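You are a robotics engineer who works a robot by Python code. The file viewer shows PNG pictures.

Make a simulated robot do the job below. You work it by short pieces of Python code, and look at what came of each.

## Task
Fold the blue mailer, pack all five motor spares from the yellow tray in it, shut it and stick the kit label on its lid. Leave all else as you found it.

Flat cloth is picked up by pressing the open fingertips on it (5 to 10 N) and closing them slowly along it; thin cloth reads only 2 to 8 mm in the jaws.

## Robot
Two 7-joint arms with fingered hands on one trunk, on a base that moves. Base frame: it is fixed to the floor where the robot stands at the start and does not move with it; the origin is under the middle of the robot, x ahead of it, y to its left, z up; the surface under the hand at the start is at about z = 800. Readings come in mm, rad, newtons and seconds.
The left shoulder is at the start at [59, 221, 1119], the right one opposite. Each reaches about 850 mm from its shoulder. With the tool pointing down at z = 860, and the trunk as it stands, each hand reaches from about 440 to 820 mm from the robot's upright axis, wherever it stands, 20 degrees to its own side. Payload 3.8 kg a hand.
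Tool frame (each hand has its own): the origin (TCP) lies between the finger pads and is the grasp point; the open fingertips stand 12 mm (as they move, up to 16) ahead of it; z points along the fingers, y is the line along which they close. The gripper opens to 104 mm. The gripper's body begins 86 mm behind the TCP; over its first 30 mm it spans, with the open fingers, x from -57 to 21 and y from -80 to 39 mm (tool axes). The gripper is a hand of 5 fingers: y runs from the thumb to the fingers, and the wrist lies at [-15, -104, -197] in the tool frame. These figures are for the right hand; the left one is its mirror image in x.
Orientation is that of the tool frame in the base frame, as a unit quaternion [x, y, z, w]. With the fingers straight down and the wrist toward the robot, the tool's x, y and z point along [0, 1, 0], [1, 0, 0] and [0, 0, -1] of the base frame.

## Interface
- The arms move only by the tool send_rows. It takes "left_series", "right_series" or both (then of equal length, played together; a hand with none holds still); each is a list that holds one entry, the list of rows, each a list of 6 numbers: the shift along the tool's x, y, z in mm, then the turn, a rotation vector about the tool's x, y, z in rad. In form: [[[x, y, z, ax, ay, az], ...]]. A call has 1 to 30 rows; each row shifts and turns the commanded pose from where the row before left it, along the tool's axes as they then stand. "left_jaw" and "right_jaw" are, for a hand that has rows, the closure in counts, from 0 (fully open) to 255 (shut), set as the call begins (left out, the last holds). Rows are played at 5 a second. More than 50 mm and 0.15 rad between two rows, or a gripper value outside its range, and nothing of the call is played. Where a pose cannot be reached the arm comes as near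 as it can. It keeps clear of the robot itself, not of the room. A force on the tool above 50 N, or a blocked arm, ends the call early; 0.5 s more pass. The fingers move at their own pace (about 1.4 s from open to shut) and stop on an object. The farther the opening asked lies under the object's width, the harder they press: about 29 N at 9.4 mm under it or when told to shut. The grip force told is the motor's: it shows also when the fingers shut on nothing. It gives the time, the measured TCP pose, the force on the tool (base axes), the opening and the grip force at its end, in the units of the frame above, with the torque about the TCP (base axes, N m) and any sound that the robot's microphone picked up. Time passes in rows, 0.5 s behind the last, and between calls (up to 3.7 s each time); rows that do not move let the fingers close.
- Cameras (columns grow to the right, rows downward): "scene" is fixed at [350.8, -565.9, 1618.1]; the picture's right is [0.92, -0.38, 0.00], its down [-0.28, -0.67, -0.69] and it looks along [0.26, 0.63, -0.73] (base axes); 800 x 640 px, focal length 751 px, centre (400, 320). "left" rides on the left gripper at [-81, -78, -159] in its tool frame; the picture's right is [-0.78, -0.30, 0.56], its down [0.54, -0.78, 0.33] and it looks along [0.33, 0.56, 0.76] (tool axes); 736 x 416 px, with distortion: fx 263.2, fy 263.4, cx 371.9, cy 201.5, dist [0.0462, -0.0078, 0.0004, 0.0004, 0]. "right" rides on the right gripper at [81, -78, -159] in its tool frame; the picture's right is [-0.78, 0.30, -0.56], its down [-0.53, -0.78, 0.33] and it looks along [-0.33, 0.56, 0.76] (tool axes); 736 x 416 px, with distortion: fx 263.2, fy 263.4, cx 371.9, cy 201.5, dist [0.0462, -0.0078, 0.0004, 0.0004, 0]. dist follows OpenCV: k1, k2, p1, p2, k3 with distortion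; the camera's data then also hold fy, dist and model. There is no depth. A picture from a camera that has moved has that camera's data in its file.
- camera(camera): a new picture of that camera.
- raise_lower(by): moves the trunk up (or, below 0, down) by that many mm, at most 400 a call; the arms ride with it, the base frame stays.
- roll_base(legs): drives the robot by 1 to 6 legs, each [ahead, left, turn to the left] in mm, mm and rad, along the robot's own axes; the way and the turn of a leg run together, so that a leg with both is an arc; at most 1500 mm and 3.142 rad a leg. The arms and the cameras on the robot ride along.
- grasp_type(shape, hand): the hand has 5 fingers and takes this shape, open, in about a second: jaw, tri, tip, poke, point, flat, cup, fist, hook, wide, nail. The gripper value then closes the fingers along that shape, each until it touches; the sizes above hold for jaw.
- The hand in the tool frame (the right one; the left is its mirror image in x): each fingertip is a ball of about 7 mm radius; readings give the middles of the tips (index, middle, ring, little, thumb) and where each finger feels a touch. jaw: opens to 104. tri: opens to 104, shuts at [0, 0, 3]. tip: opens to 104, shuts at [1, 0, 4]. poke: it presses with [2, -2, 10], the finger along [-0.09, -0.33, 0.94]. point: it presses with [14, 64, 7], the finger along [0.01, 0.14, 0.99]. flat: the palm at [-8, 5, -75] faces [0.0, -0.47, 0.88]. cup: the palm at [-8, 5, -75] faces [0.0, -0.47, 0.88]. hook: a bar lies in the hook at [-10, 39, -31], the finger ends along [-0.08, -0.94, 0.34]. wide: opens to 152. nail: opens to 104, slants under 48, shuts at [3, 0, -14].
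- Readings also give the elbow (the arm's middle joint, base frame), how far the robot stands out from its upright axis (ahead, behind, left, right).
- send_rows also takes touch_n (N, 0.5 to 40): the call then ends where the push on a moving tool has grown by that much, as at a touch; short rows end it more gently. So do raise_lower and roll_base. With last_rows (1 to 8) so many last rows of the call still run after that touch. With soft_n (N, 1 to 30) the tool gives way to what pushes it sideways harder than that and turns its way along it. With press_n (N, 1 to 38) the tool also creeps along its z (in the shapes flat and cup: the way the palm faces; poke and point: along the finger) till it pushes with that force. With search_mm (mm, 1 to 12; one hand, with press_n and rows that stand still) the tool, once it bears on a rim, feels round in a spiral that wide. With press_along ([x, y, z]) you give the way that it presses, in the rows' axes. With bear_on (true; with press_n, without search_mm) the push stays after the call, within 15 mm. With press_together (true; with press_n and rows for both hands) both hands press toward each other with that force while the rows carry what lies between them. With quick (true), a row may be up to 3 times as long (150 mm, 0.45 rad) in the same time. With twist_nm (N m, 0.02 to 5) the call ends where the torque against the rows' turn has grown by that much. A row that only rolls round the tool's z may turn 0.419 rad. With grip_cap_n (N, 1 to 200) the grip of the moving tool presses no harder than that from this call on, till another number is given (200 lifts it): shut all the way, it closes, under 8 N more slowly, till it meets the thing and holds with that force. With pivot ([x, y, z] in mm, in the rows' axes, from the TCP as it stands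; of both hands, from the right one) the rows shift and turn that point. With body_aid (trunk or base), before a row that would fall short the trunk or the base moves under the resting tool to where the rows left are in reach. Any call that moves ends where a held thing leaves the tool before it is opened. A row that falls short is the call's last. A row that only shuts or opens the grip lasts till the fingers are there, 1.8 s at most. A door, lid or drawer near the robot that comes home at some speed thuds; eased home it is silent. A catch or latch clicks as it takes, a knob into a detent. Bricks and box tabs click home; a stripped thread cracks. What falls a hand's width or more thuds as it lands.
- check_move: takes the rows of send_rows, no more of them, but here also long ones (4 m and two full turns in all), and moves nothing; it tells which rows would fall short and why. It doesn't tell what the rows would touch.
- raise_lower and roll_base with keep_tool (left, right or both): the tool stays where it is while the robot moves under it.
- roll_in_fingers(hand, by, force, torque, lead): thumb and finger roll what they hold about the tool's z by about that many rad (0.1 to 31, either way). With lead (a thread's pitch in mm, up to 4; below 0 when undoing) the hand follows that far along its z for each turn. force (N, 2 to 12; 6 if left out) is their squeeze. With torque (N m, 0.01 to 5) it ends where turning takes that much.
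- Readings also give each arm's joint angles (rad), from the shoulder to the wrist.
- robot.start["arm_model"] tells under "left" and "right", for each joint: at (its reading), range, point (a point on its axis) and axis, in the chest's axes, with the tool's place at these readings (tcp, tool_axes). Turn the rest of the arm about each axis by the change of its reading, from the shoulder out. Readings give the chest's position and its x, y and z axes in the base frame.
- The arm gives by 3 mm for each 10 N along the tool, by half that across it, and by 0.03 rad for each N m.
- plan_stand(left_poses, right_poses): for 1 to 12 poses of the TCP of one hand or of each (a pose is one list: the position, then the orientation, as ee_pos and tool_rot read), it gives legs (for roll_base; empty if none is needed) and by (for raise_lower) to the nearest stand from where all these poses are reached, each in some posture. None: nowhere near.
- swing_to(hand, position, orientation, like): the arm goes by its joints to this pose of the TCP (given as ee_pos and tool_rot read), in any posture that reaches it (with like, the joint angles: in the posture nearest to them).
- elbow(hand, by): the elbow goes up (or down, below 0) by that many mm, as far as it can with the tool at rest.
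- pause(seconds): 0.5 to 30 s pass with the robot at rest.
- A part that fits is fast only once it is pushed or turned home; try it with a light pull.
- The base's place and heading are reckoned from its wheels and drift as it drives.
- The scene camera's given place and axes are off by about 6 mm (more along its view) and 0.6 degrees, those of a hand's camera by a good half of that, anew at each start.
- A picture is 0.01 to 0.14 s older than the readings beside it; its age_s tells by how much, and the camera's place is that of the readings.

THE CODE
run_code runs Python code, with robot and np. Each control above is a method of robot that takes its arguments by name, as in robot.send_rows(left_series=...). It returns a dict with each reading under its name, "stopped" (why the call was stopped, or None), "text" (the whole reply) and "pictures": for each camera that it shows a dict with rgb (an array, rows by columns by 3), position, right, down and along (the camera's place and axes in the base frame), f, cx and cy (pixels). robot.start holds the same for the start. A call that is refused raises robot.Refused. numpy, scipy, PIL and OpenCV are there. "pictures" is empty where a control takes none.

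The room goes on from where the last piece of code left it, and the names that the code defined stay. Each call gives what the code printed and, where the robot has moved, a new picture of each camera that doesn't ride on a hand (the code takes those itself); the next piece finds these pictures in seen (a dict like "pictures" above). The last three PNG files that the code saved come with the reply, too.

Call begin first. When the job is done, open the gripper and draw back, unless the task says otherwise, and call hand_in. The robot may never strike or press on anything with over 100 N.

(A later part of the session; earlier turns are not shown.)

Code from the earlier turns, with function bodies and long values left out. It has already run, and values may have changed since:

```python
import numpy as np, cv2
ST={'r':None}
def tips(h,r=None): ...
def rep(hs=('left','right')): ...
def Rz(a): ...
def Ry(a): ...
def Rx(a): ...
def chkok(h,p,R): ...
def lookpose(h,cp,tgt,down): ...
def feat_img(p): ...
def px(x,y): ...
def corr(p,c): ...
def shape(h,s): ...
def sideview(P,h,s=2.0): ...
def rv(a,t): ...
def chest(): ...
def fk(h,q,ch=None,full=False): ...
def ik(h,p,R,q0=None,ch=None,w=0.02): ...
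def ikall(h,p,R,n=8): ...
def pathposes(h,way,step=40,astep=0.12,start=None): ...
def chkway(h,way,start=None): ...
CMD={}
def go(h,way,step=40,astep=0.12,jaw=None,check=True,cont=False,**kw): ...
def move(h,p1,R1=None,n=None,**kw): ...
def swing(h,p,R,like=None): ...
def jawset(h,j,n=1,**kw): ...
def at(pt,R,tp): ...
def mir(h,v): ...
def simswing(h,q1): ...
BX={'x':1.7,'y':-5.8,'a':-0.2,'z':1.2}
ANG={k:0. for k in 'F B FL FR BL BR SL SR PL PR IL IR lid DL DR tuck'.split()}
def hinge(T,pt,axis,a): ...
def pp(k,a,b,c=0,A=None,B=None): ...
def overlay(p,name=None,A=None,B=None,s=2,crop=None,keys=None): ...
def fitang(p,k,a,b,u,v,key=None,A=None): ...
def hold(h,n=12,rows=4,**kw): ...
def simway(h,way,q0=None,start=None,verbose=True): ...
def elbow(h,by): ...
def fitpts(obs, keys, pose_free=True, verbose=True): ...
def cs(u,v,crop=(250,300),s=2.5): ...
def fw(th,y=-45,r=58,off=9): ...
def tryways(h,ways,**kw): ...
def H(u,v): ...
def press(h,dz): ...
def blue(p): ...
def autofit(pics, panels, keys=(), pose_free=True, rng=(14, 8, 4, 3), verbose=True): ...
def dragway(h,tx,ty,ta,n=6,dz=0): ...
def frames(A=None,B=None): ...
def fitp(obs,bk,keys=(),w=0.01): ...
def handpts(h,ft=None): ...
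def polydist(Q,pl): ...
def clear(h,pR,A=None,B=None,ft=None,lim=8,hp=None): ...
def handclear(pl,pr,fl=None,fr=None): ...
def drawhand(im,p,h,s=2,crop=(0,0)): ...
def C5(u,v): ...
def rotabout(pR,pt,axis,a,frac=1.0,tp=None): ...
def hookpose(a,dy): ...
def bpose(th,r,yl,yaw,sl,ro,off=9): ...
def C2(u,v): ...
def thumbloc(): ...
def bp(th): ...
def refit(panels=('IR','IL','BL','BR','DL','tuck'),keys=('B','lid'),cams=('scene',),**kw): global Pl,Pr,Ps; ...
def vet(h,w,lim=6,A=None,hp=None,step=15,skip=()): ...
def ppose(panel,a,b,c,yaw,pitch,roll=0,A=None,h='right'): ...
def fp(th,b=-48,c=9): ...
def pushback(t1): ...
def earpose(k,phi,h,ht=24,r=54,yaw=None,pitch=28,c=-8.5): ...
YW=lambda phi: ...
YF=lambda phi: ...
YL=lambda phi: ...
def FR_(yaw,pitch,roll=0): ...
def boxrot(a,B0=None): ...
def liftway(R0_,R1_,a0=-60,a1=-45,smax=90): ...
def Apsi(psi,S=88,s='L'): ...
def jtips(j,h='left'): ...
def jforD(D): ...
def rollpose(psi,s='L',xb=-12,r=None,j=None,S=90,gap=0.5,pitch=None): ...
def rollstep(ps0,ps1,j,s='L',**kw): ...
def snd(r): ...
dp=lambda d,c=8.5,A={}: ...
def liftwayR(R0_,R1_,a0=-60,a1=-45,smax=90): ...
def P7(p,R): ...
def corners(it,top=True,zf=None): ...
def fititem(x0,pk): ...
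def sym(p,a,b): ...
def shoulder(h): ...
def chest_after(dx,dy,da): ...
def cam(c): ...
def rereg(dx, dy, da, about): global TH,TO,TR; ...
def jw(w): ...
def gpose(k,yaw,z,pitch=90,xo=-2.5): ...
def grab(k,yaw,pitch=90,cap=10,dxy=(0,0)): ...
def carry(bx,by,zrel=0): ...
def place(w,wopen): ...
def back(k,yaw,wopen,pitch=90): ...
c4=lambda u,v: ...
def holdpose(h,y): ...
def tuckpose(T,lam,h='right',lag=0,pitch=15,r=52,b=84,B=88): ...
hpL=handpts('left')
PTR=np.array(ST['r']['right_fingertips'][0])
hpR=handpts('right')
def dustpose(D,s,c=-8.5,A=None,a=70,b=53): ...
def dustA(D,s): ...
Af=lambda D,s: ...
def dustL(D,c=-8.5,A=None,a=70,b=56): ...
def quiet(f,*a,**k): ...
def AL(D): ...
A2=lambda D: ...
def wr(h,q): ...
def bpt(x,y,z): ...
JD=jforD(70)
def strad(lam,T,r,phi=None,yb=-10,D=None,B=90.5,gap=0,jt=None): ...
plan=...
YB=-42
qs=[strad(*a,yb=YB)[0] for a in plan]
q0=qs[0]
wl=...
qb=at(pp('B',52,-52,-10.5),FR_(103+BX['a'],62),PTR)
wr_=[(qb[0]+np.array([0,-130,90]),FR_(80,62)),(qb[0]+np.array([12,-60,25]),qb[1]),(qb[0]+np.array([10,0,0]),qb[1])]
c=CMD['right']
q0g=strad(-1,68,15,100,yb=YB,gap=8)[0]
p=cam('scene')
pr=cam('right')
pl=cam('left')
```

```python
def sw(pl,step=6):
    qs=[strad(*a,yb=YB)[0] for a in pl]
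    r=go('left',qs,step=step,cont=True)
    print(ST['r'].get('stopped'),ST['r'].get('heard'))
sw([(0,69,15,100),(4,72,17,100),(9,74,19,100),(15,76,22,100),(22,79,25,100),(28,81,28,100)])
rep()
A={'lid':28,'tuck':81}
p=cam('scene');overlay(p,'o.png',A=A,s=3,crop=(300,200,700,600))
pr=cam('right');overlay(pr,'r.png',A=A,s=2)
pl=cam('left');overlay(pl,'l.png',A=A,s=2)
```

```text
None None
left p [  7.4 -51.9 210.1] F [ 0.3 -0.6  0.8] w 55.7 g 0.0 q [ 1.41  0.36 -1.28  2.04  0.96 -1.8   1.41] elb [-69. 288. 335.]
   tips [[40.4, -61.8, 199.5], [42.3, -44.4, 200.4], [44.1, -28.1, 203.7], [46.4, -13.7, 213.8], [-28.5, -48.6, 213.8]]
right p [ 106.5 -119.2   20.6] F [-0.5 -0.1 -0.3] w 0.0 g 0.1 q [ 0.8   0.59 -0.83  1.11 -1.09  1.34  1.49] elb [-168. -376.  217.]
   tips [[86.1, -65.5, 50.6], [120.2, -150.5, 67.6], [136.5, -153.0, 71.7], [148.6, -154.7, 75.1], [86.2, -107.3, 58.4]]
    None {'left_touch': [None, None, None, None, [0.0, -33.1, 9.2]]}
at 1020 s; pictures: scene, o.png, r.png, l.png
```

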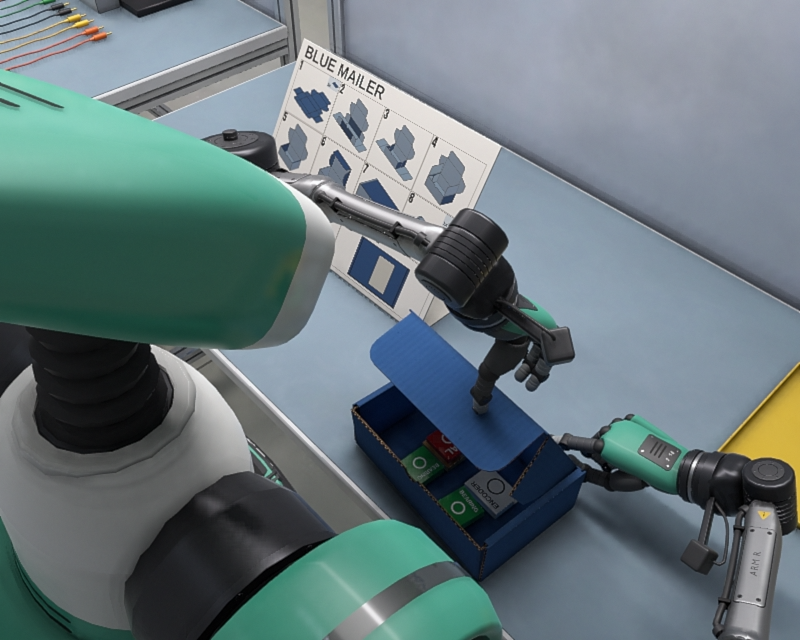

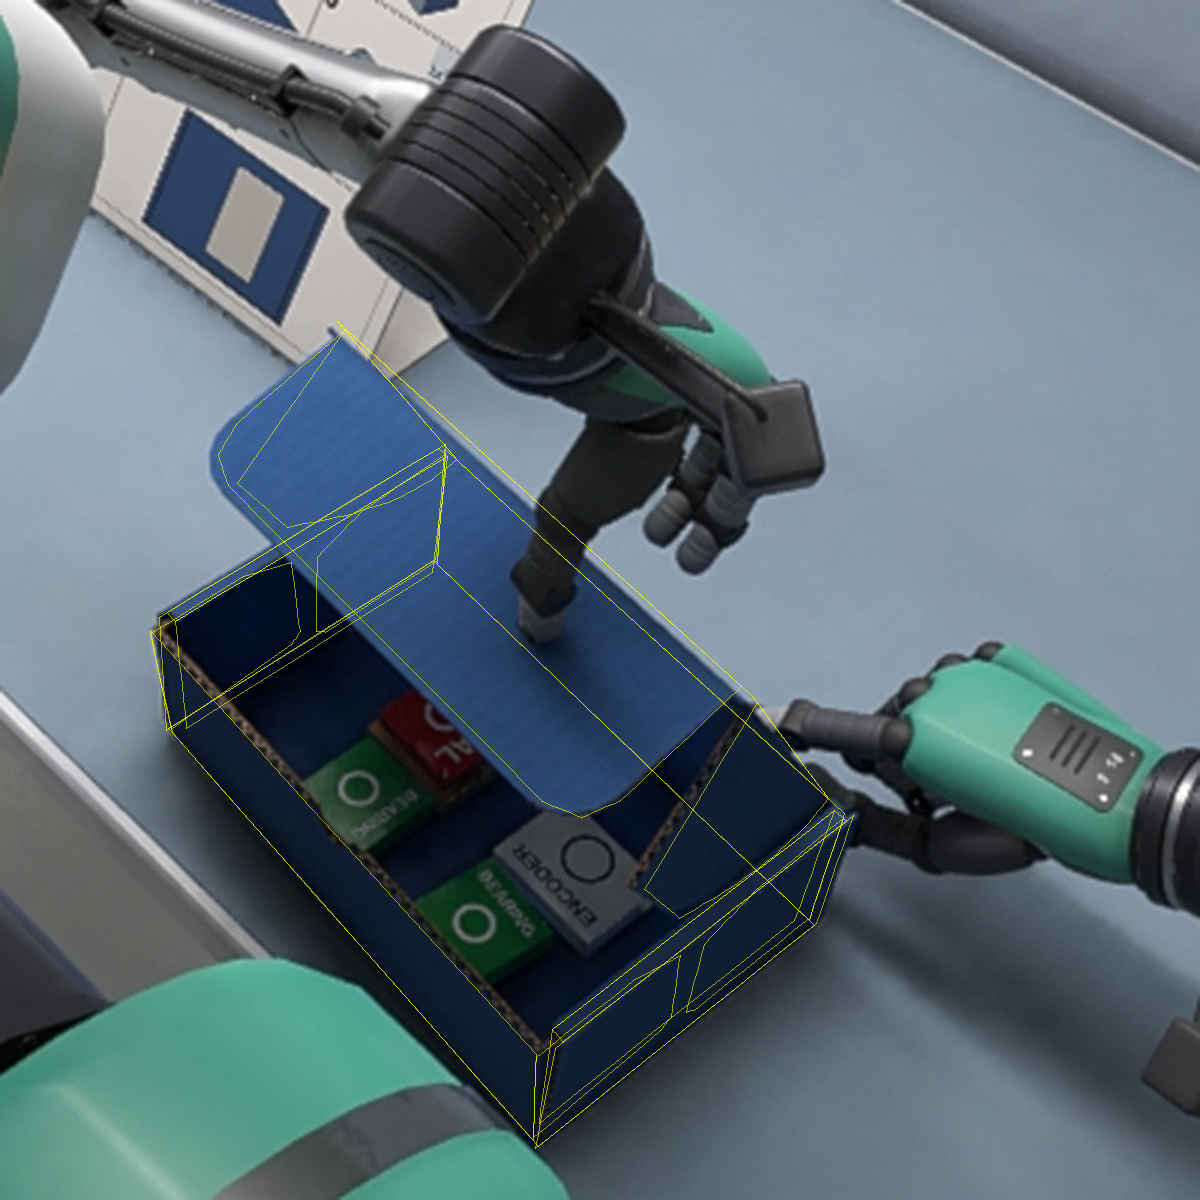

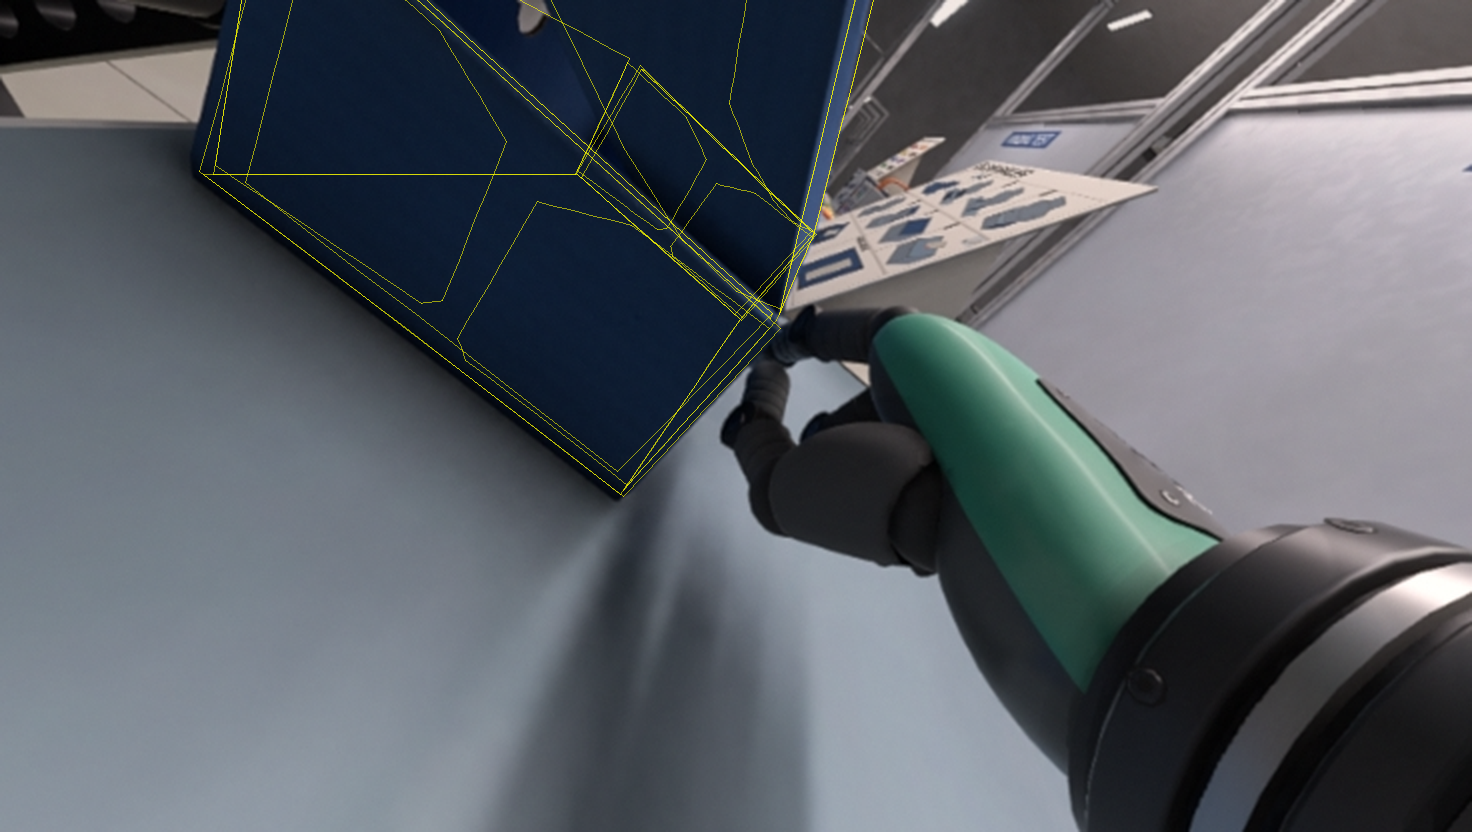

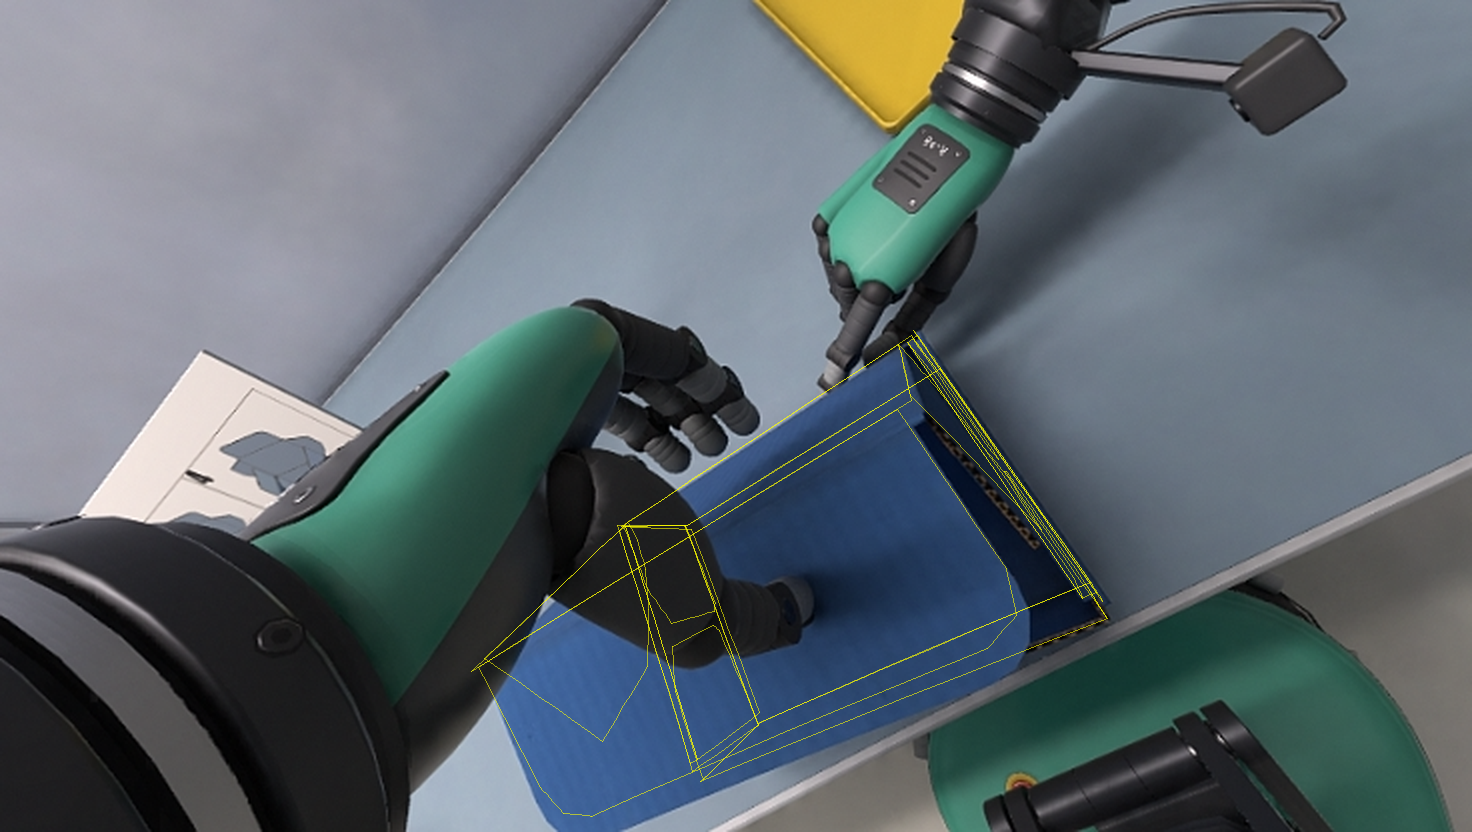

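```python
sw([(34,84,31,100),(40,88,35,None),(45,92,38,None),(50,96,40,None)],step=5)
rep()
A={'lid':50,'tuck':96}
p=cam('scene');overlay(p,'o.png',A=A,s=3,crop=(300,200,700,600))
pr=cam('right');overlay(pr,'r.png',A=A,s=2)
pl=cam('left');overlay(pl,'l.png',A=A,s=2)
```

```text
None None
left p [-38.5 -47.2 159.1] F [-2.1  0.6  1.9] w 56.1 g 0.1 q [ 1.34  0.4  -1.56  2.33  0.51 -1.83  1.67] elb [-80. 299. 308.]
   tips [[-3.8, -57.2, 158.9], [-2.2, -39.8, 159.8], [-1.4, -23.4, 163.0], [-2.1, -8.7, 172.9], [-73.2, -43.6, 152.1]]
right p [ 106.9 -120.    20.4] F [-0.1 -0.2  0.6] w 0.0 g 0.0 q [ 0.8   0.59 -0.83  1.11 -1.09  1.34  1.49] elb [-168. -376.  217.]
   tips [[86.4, -66.3, 50.4], [120.6, -151.3, 67.4], [137.0, -153.7, 71.5], [149.1, -155.4, 74.9], [86.6, -108.2, 58.2]]
    None {'left_touch': [None, None, None, None, [1.1, -31.6, 8.1]]}
at 1024 s; pictures: scene, o.png, r.png, l.png
```

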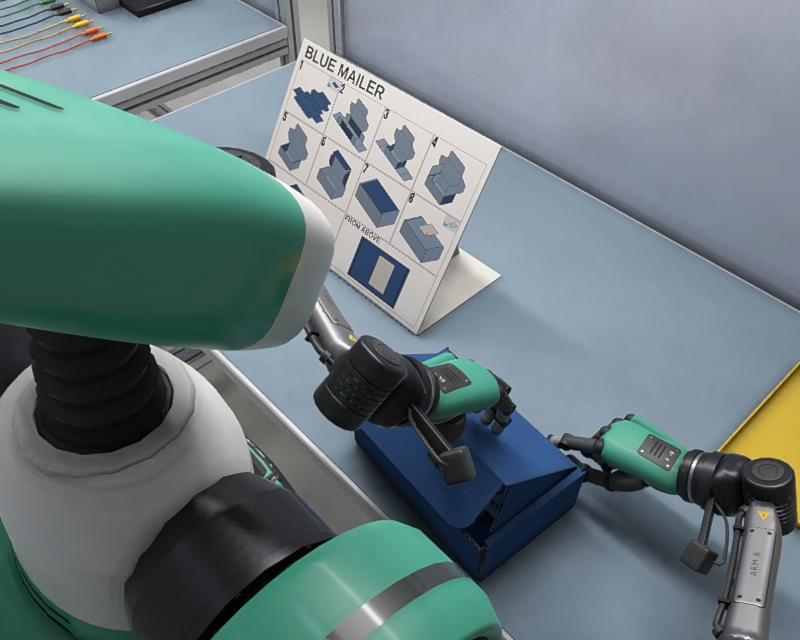

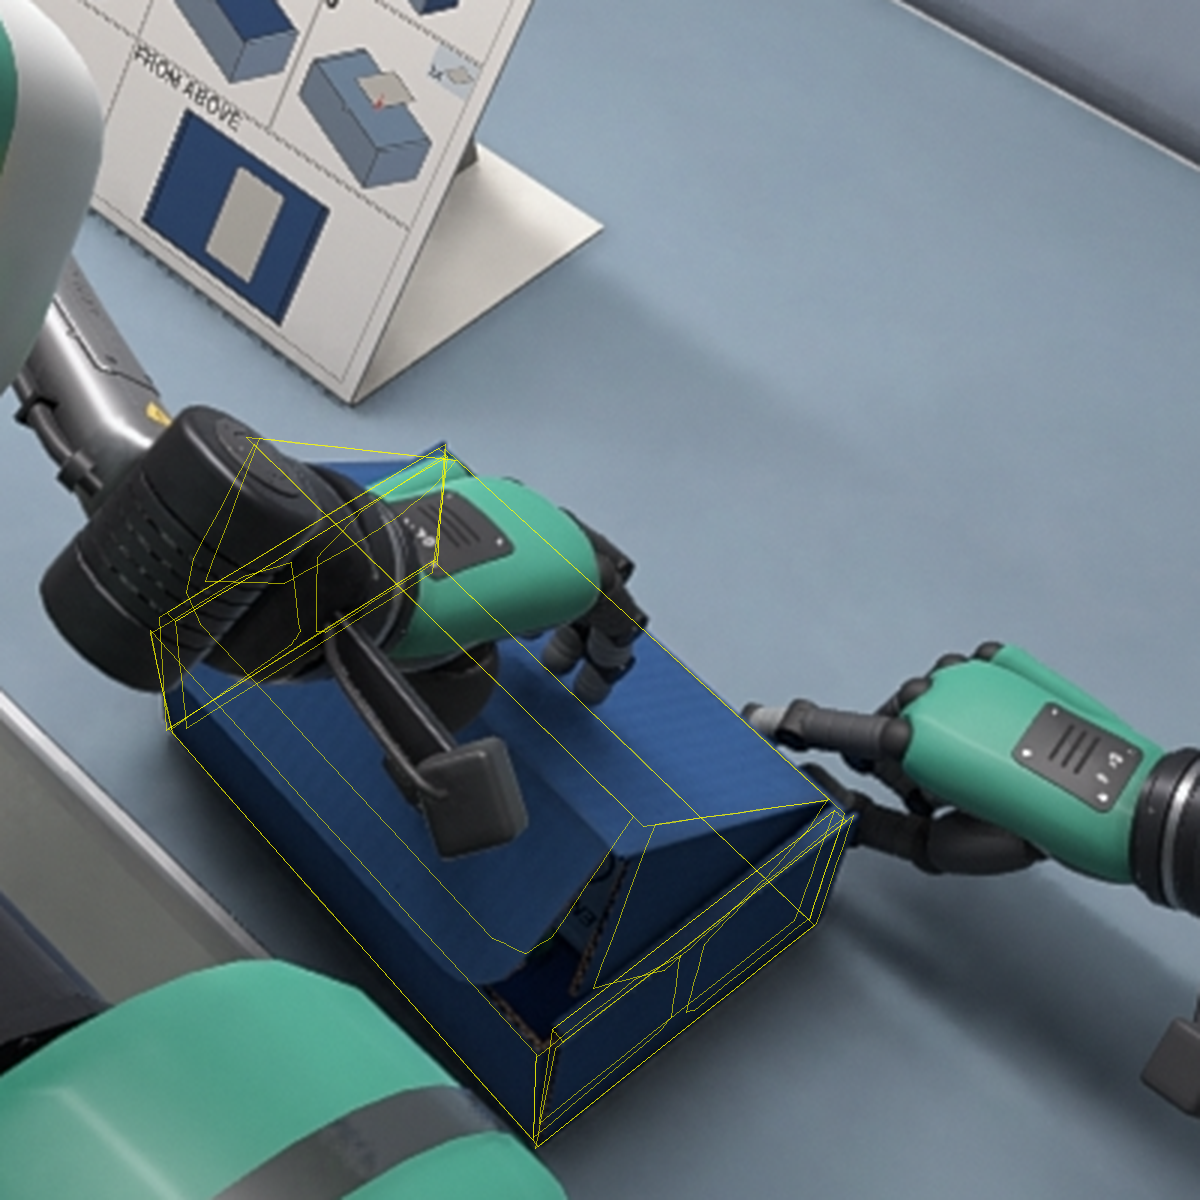

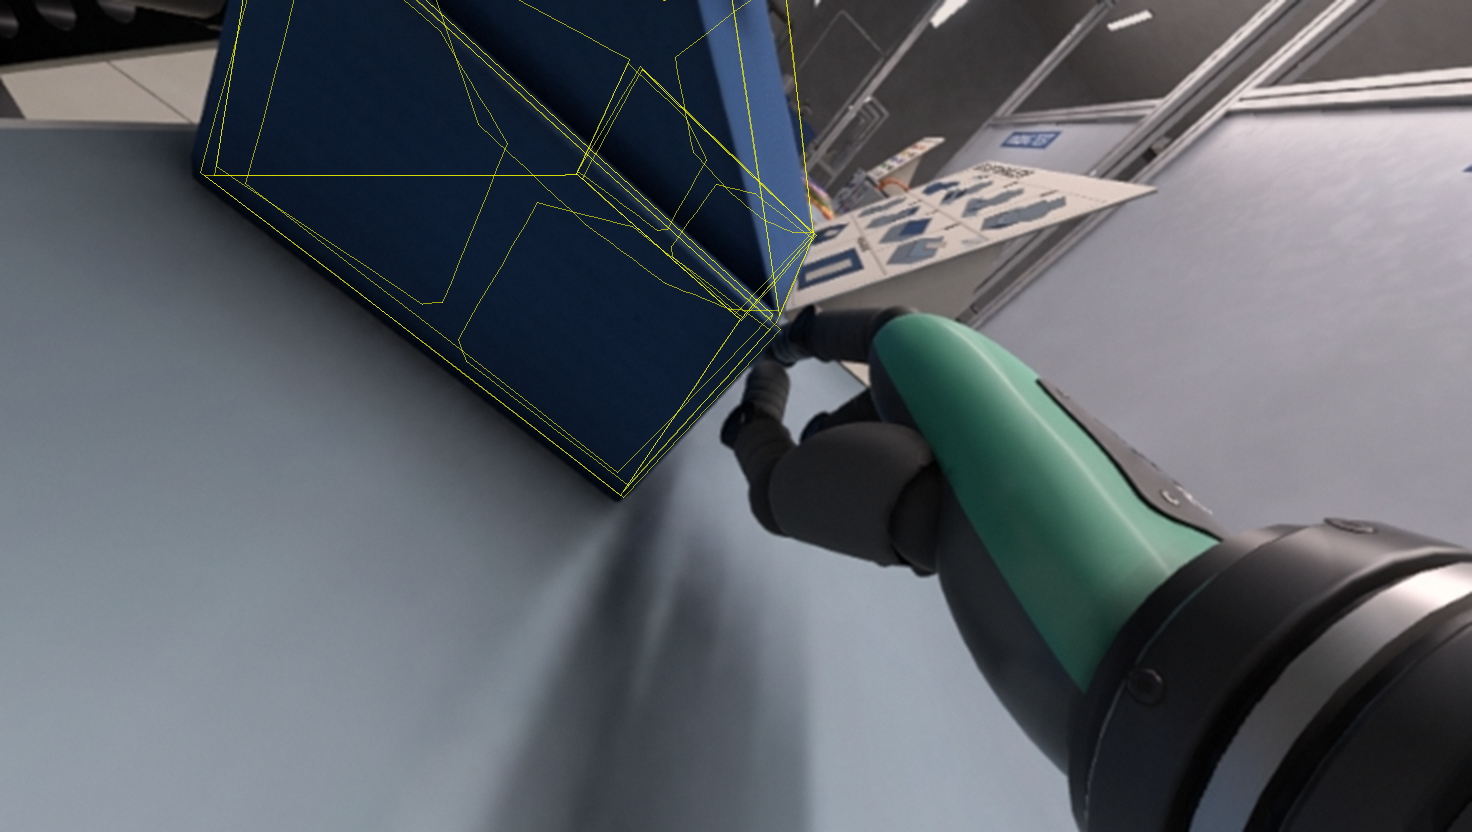

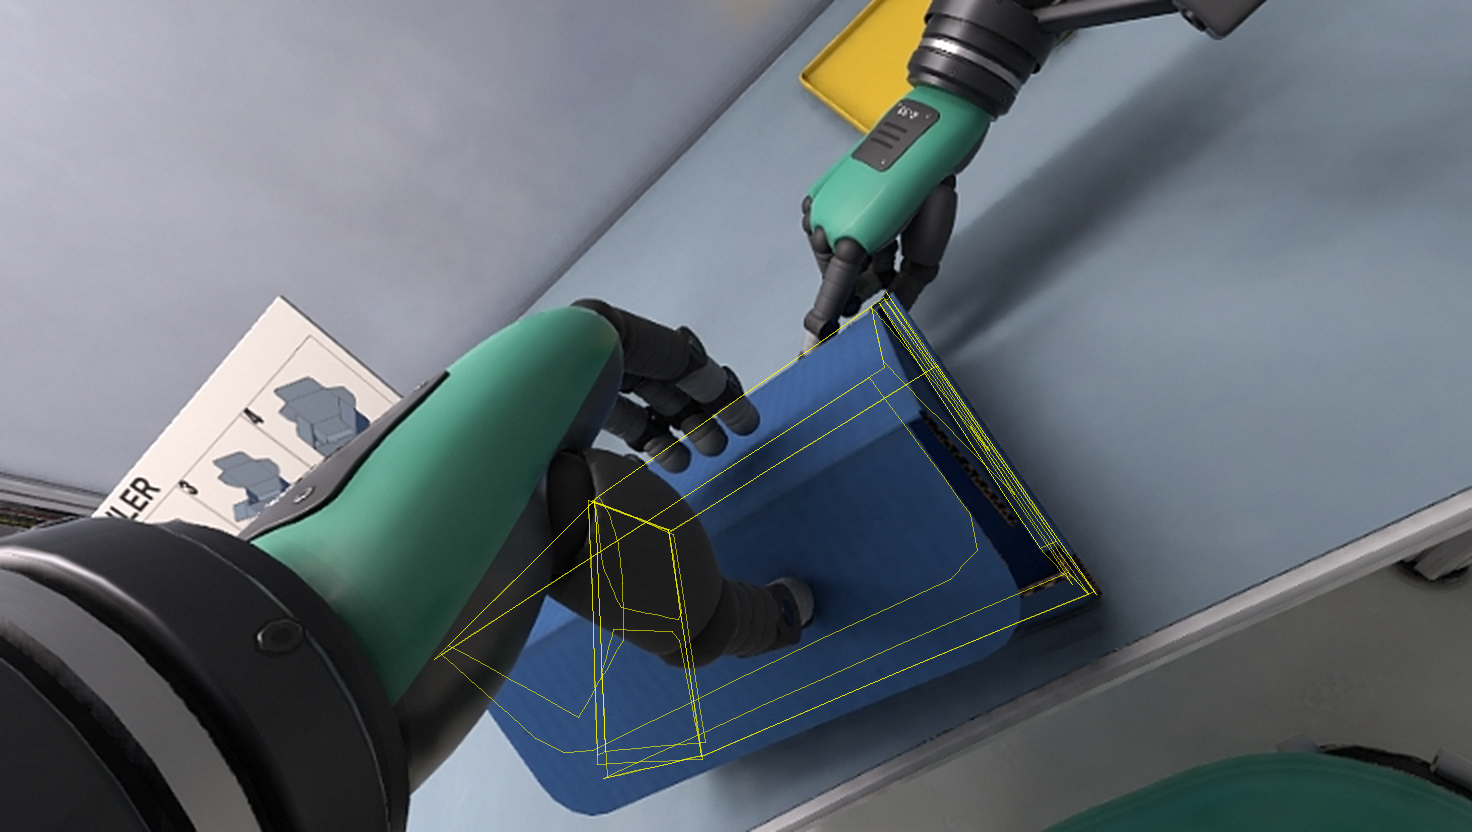

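```python
ANG.update({'lid':57,'tuck':78})
autofit([p,pl],['lid','tuck'],keys=('lid','tuck'),pose_free=False)
overlay(p,'o.png',s=3,crop=(300,300,700,600),keys=['lid','tuck','F','DR'])
overlay(pl,'l.png',s=2,keys=['lid','tuck','F','DR'])
def loc(k,P,A=None):
    F_=frames(A)[k];return F_[:3,:3].T@(np.array(P)-F_[:3,3])
tp=tips('left')
print('thumb on tuck',loc('tuck',tp[4]).round(1),'fingers on lid',loc('lid',tp[0]).round(1))
def tob(P): return Rz(-BX['a'])@(np.array(P)-np.array([BX['x'],BX['y'],0]))
print(tob(pp('tuck',74.5,0,0)))
```

```text
{'x': 3.4, 'y': -6.8, 'a': -5.2, 'z': 1.2, 'p': 0.0, 'r': 0.0} {'lid': 57.1, 'tuck': 75.9} n [31, 63] med 0.93
thumb on tuck [ 24.2 -43.6  -7. ] fingers on lid [107.  -50.9 -21.8]
[-1.04654200e+02 -3.63010596e-15  1.12373353e+02]
at 1024 s; pictures: o.png, l.png
```

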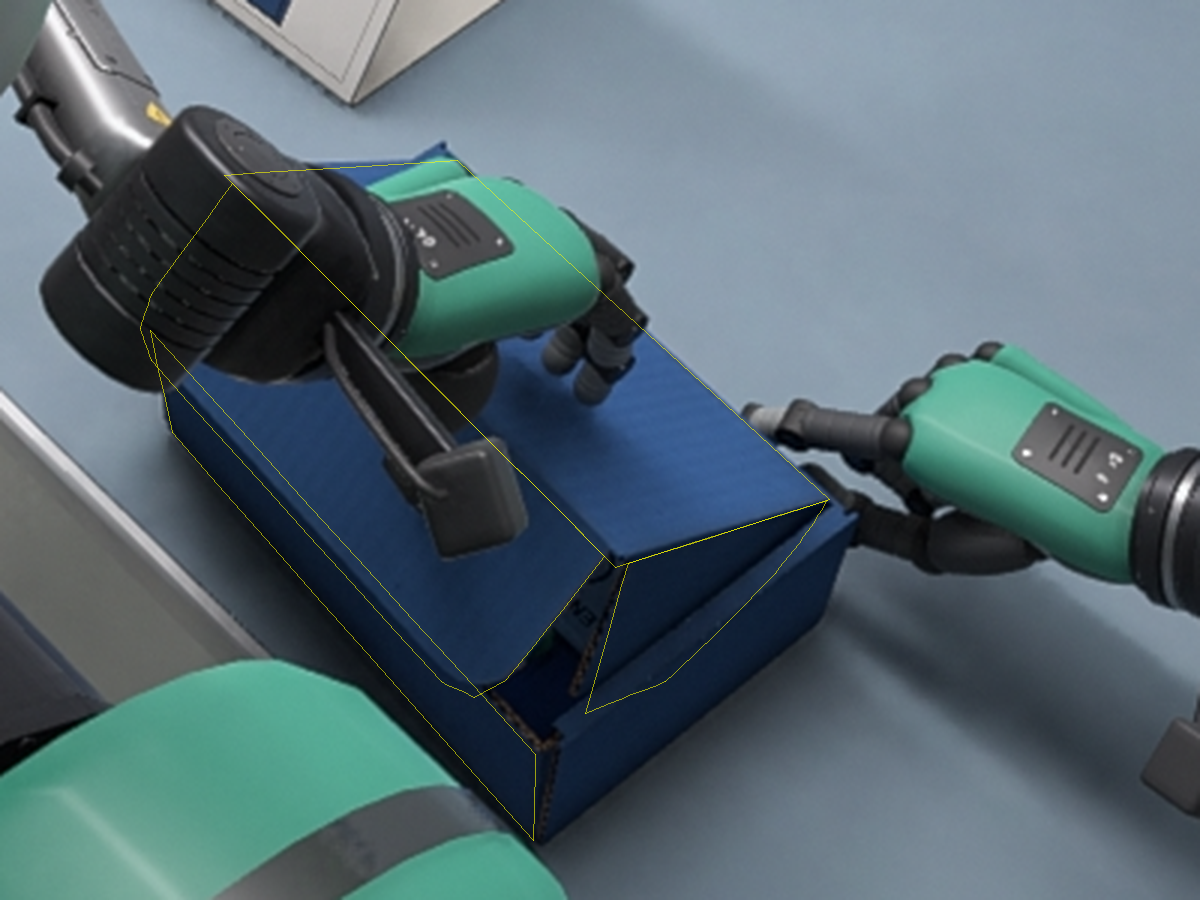

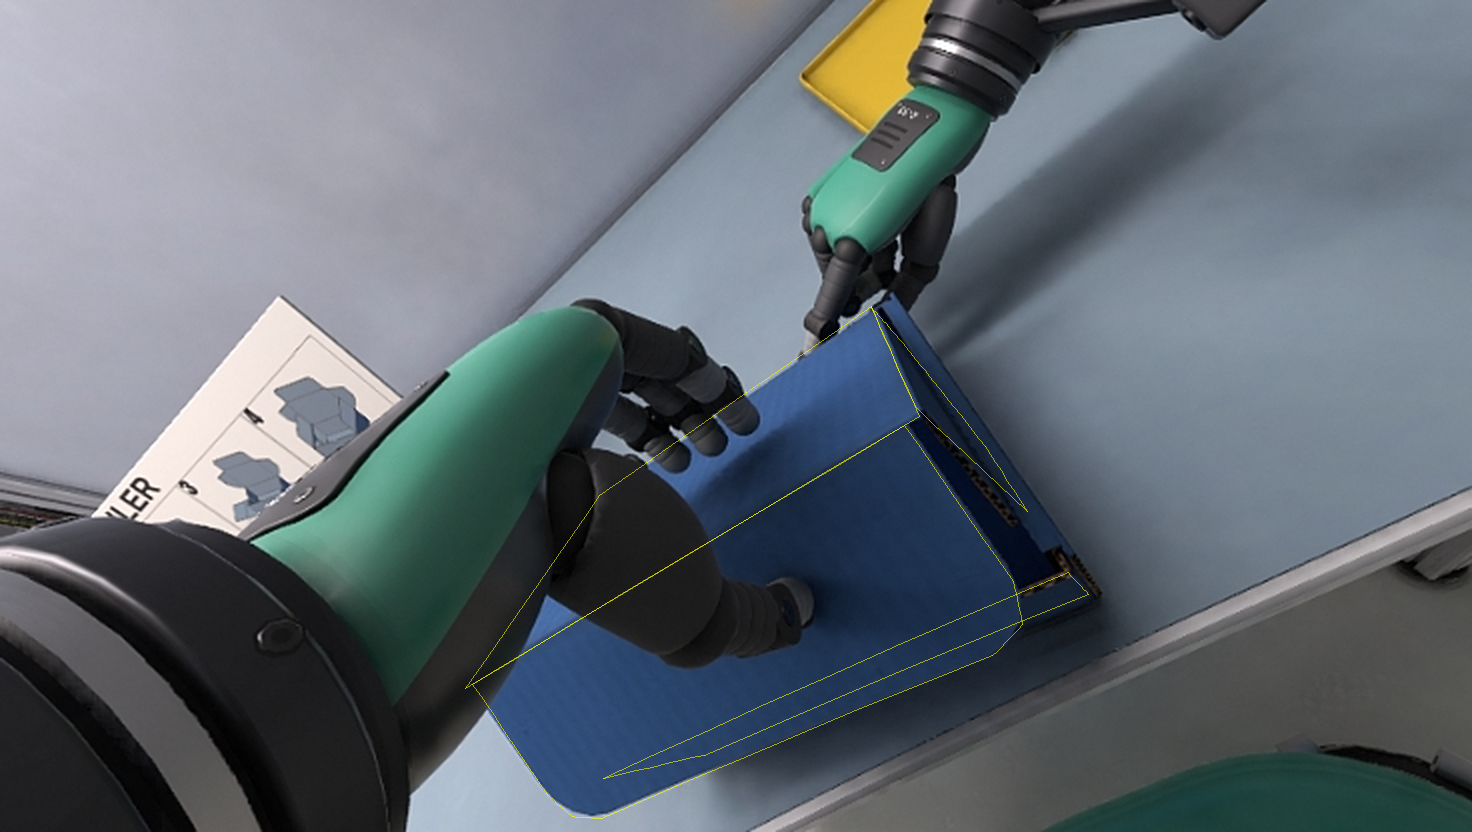

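```python
w=[strad(50,74,24,88,yb=YB)[0],strad(42,70,26,92,yb=YB,gap=3)[0],strad(33,68,32,96,yb=YB,gap=10)[0]]
go('left',w,step=6,cont=True)
rep('left') if False else rep()
p=cam('scene');pl=cam('left')
ANG.update({'lid':40,'tuck':69,'DR':88})
autofit([p,pl],['lid','tuck'],keys=('lid','tuck'),pose_free=False,rng=(24,14,8,4,3))
overlay(p,'o.png',s=3,crop=(300,250,700,600))
overlay(pl,'l.png',s=2,keys=['lid','tuck','F','DR'])
tp=tips('left')
print('thumb on tuck',loc('tuck',tp[4]).round(1),'fingers on lid',loc('lid',tp[0]).round(1))
```

```text
left p [ -9.5 -49.6 218.1] F [-0.6 -0.2  0.2] w 54.9 g 0.0 q [ 1.48  0.38 -1.34  2.14  0.96 -1.8   1.51] elb [-68. 297. 354.]
   tips [[24.2, -59.4, 209.9], [25.9, -42.0, 210.7], [27.4, -25.7, 214.1], [29.0, -11.2, 224.2], [-45.0, -45.2, 218.7]]
right p [ 107.3 -120.1   20.1] F [ 0.1 -0.1 -0.3] w 0.0 g 0.0 q [ 0.8   0.59 -0.83  1.11 -1.09  1.34  1.48] elb [-168. -377.  221.]
   tips [[86.9, -66.4, 50.1], [121.0, -151.4, 67.1], [137.3, -153.9, 71.2], [149.4, -155.6, 74.6], [87.0, -108.3, 57.9]]
{'x': 3.4, 'y': -6.8, 'a': -5.5, 'z': 1.2, 'p': 0.0, 'r': 0.0} {'lid': 36.3, 'tuck': 64.8} n [89, 81] med 0.58
thumb on tuck [ 26.9 -42.9 -21.2] fingers on lid [131.5 -50.4 -35.7]
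at 1027 s; pictures: scene, o.png, l.png
```

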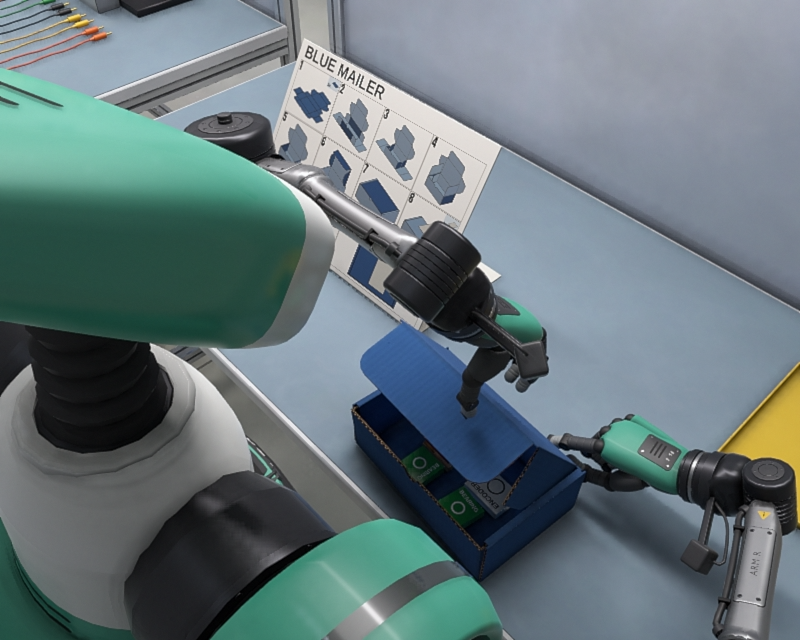

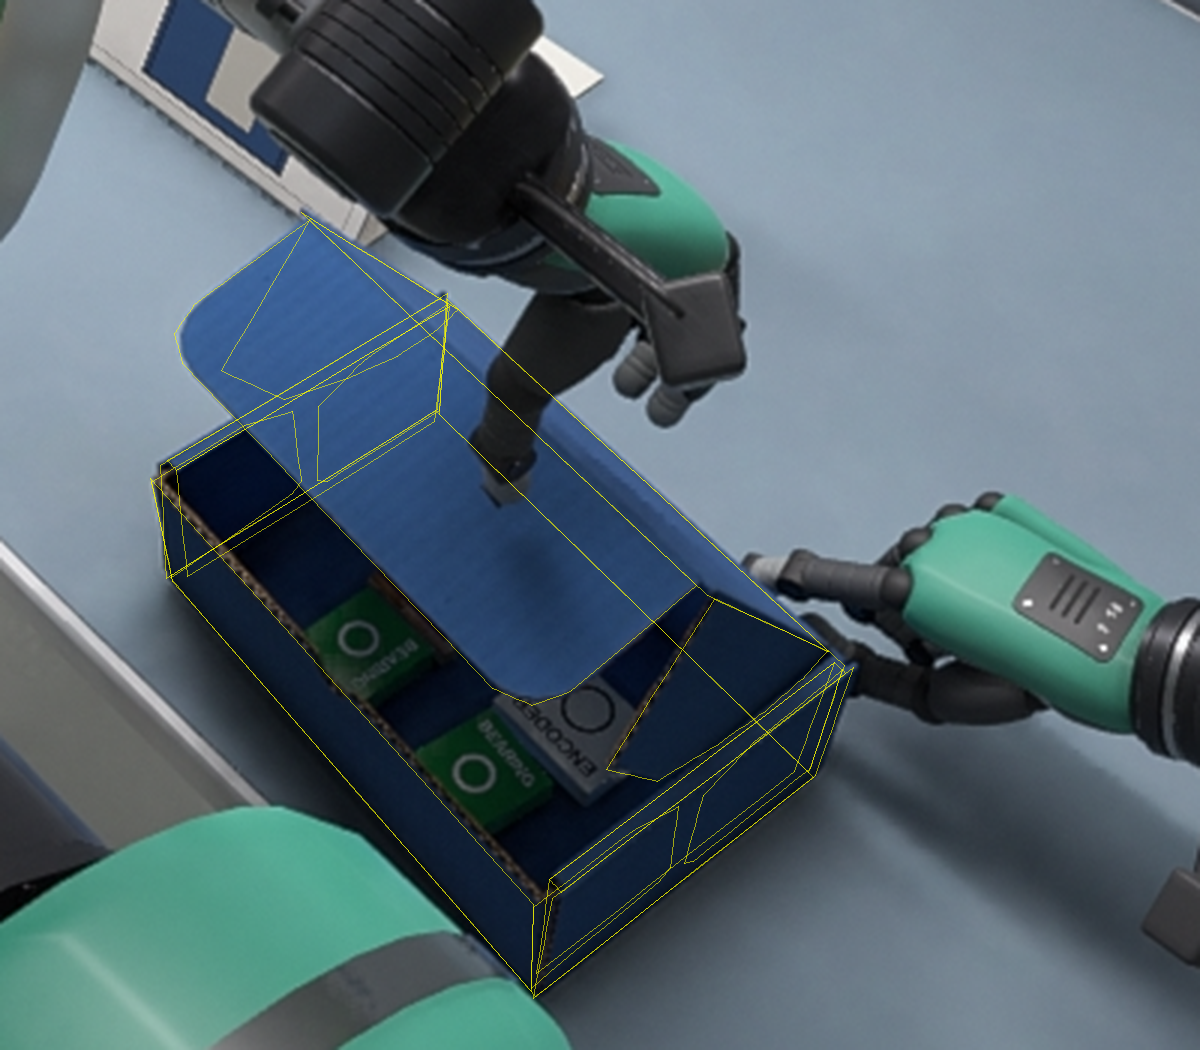

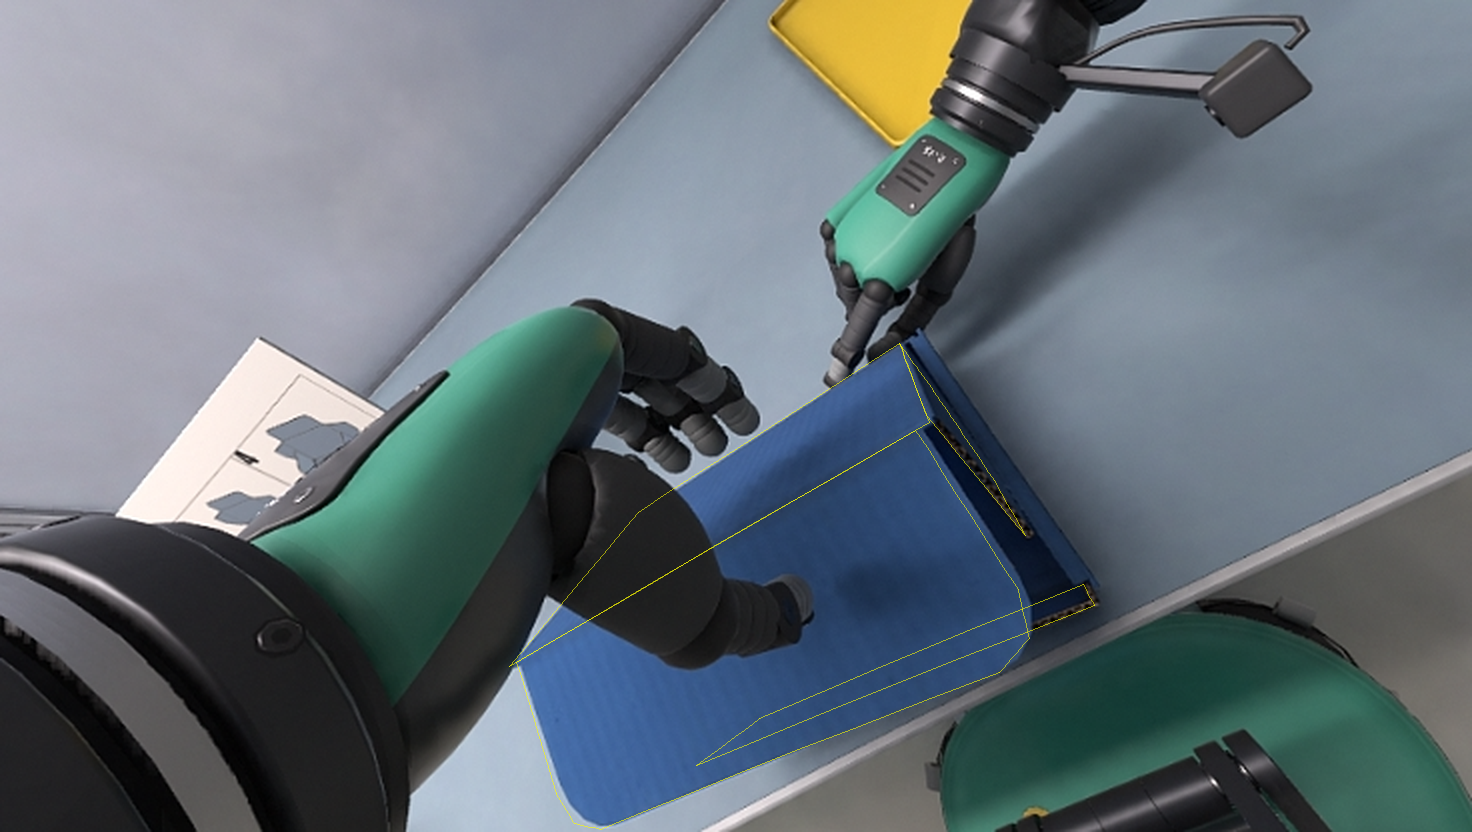

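```python
BX['a']=-5.3
def st2(lam,T,r,dphi=-1.5,gap=0):
    ph=strad(lam,T,r,None,yb=YB)[2]
    return strad(lam,T,r,ph+dphi,yb=YB,gap=gap)[0]
w=[st2(36,65,47,-5,gap=10),st2(36,65,47,-4,gap=1)]+[st2(*a) for a in [(38,72,47),(41,80,46.5),(44,88,46),(48,95,45),(52,101,44)]]
print(chkway('left',w))
go('left',w,step=5,cont=True)
rep()
p=cam('scene');pl=cam('left')
ANG.update({'lid':52,'tuck':100})
autofit([p,pl],['lid','tuck'],keys=('lid','tuck'),pose_free=False,rng=(14,8,4,3))
overlay(p,'o.png',s=3,crop=(300,250,700,600))
overlay(pl,'l.png',s=2,keys=['lid','tuck','F','DR'])
tp=tips('left')
print('thumb on tuck',loc('tuck',tp[4]).round(1),'fingers on lid',loc('lid',tp[0]).round(1),'tip',tob(pp('tuck',74.5,0,0)).round(1))
```

```text
(True, 'every row is in reach')
left p [-40.8 -48.3 152.4] F [-1.8  0.5  3.7] w 51.6 g 1.1 q [ 1.49  0.36 -1.77  2.38  0.39 -1.84  1.86] elb [-65. 285. 341.]
   tips [[-9.5, -57.2, 157.0], [-7.6, -40.1, 157.9], [-10.4, -23.6, 161.4], [-10.8, -8.1, 170.9], [-73.9, -44.1, 139.4]]
right p [ 107.1 -119.9   20.5] F [ 0.7 -0.2 -0.4] w 0.0 g 0.0 q [ 0.8   0.6  -0.83  1.12 -1.09  1.34  1.5 ] elb [-166. -377.  216.]
   tips [[86.7, -66.2, 50.5], [120.7, -151.2, 67.5], [137.1, -153.7, 71.6], [149.2, -155.4, 75.0], [86.8, -108.1, 58.3]]
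    None {'left_touch': [[-6.0, 26.8, 6.9], [11.3, 28.7, 7.4], None, None, [-0.1, -31.3, 8.1]]}
{'x': 3.4, 'y': -6.8, 'a': -3.4, 'z': 1.2, 'p': 0.0, 'r': 0.0} {'lid': 50.7, 'tuck': 95.1} n [76, 37] med 1.05
thumb on tuck [ 50.3 -41.8  -7.3] fingers on lid [113.2 -51.   -3.7] tip [-82.3  -0.  115.2]
at 1032 s; pictures: scene, o.png, l.png
```

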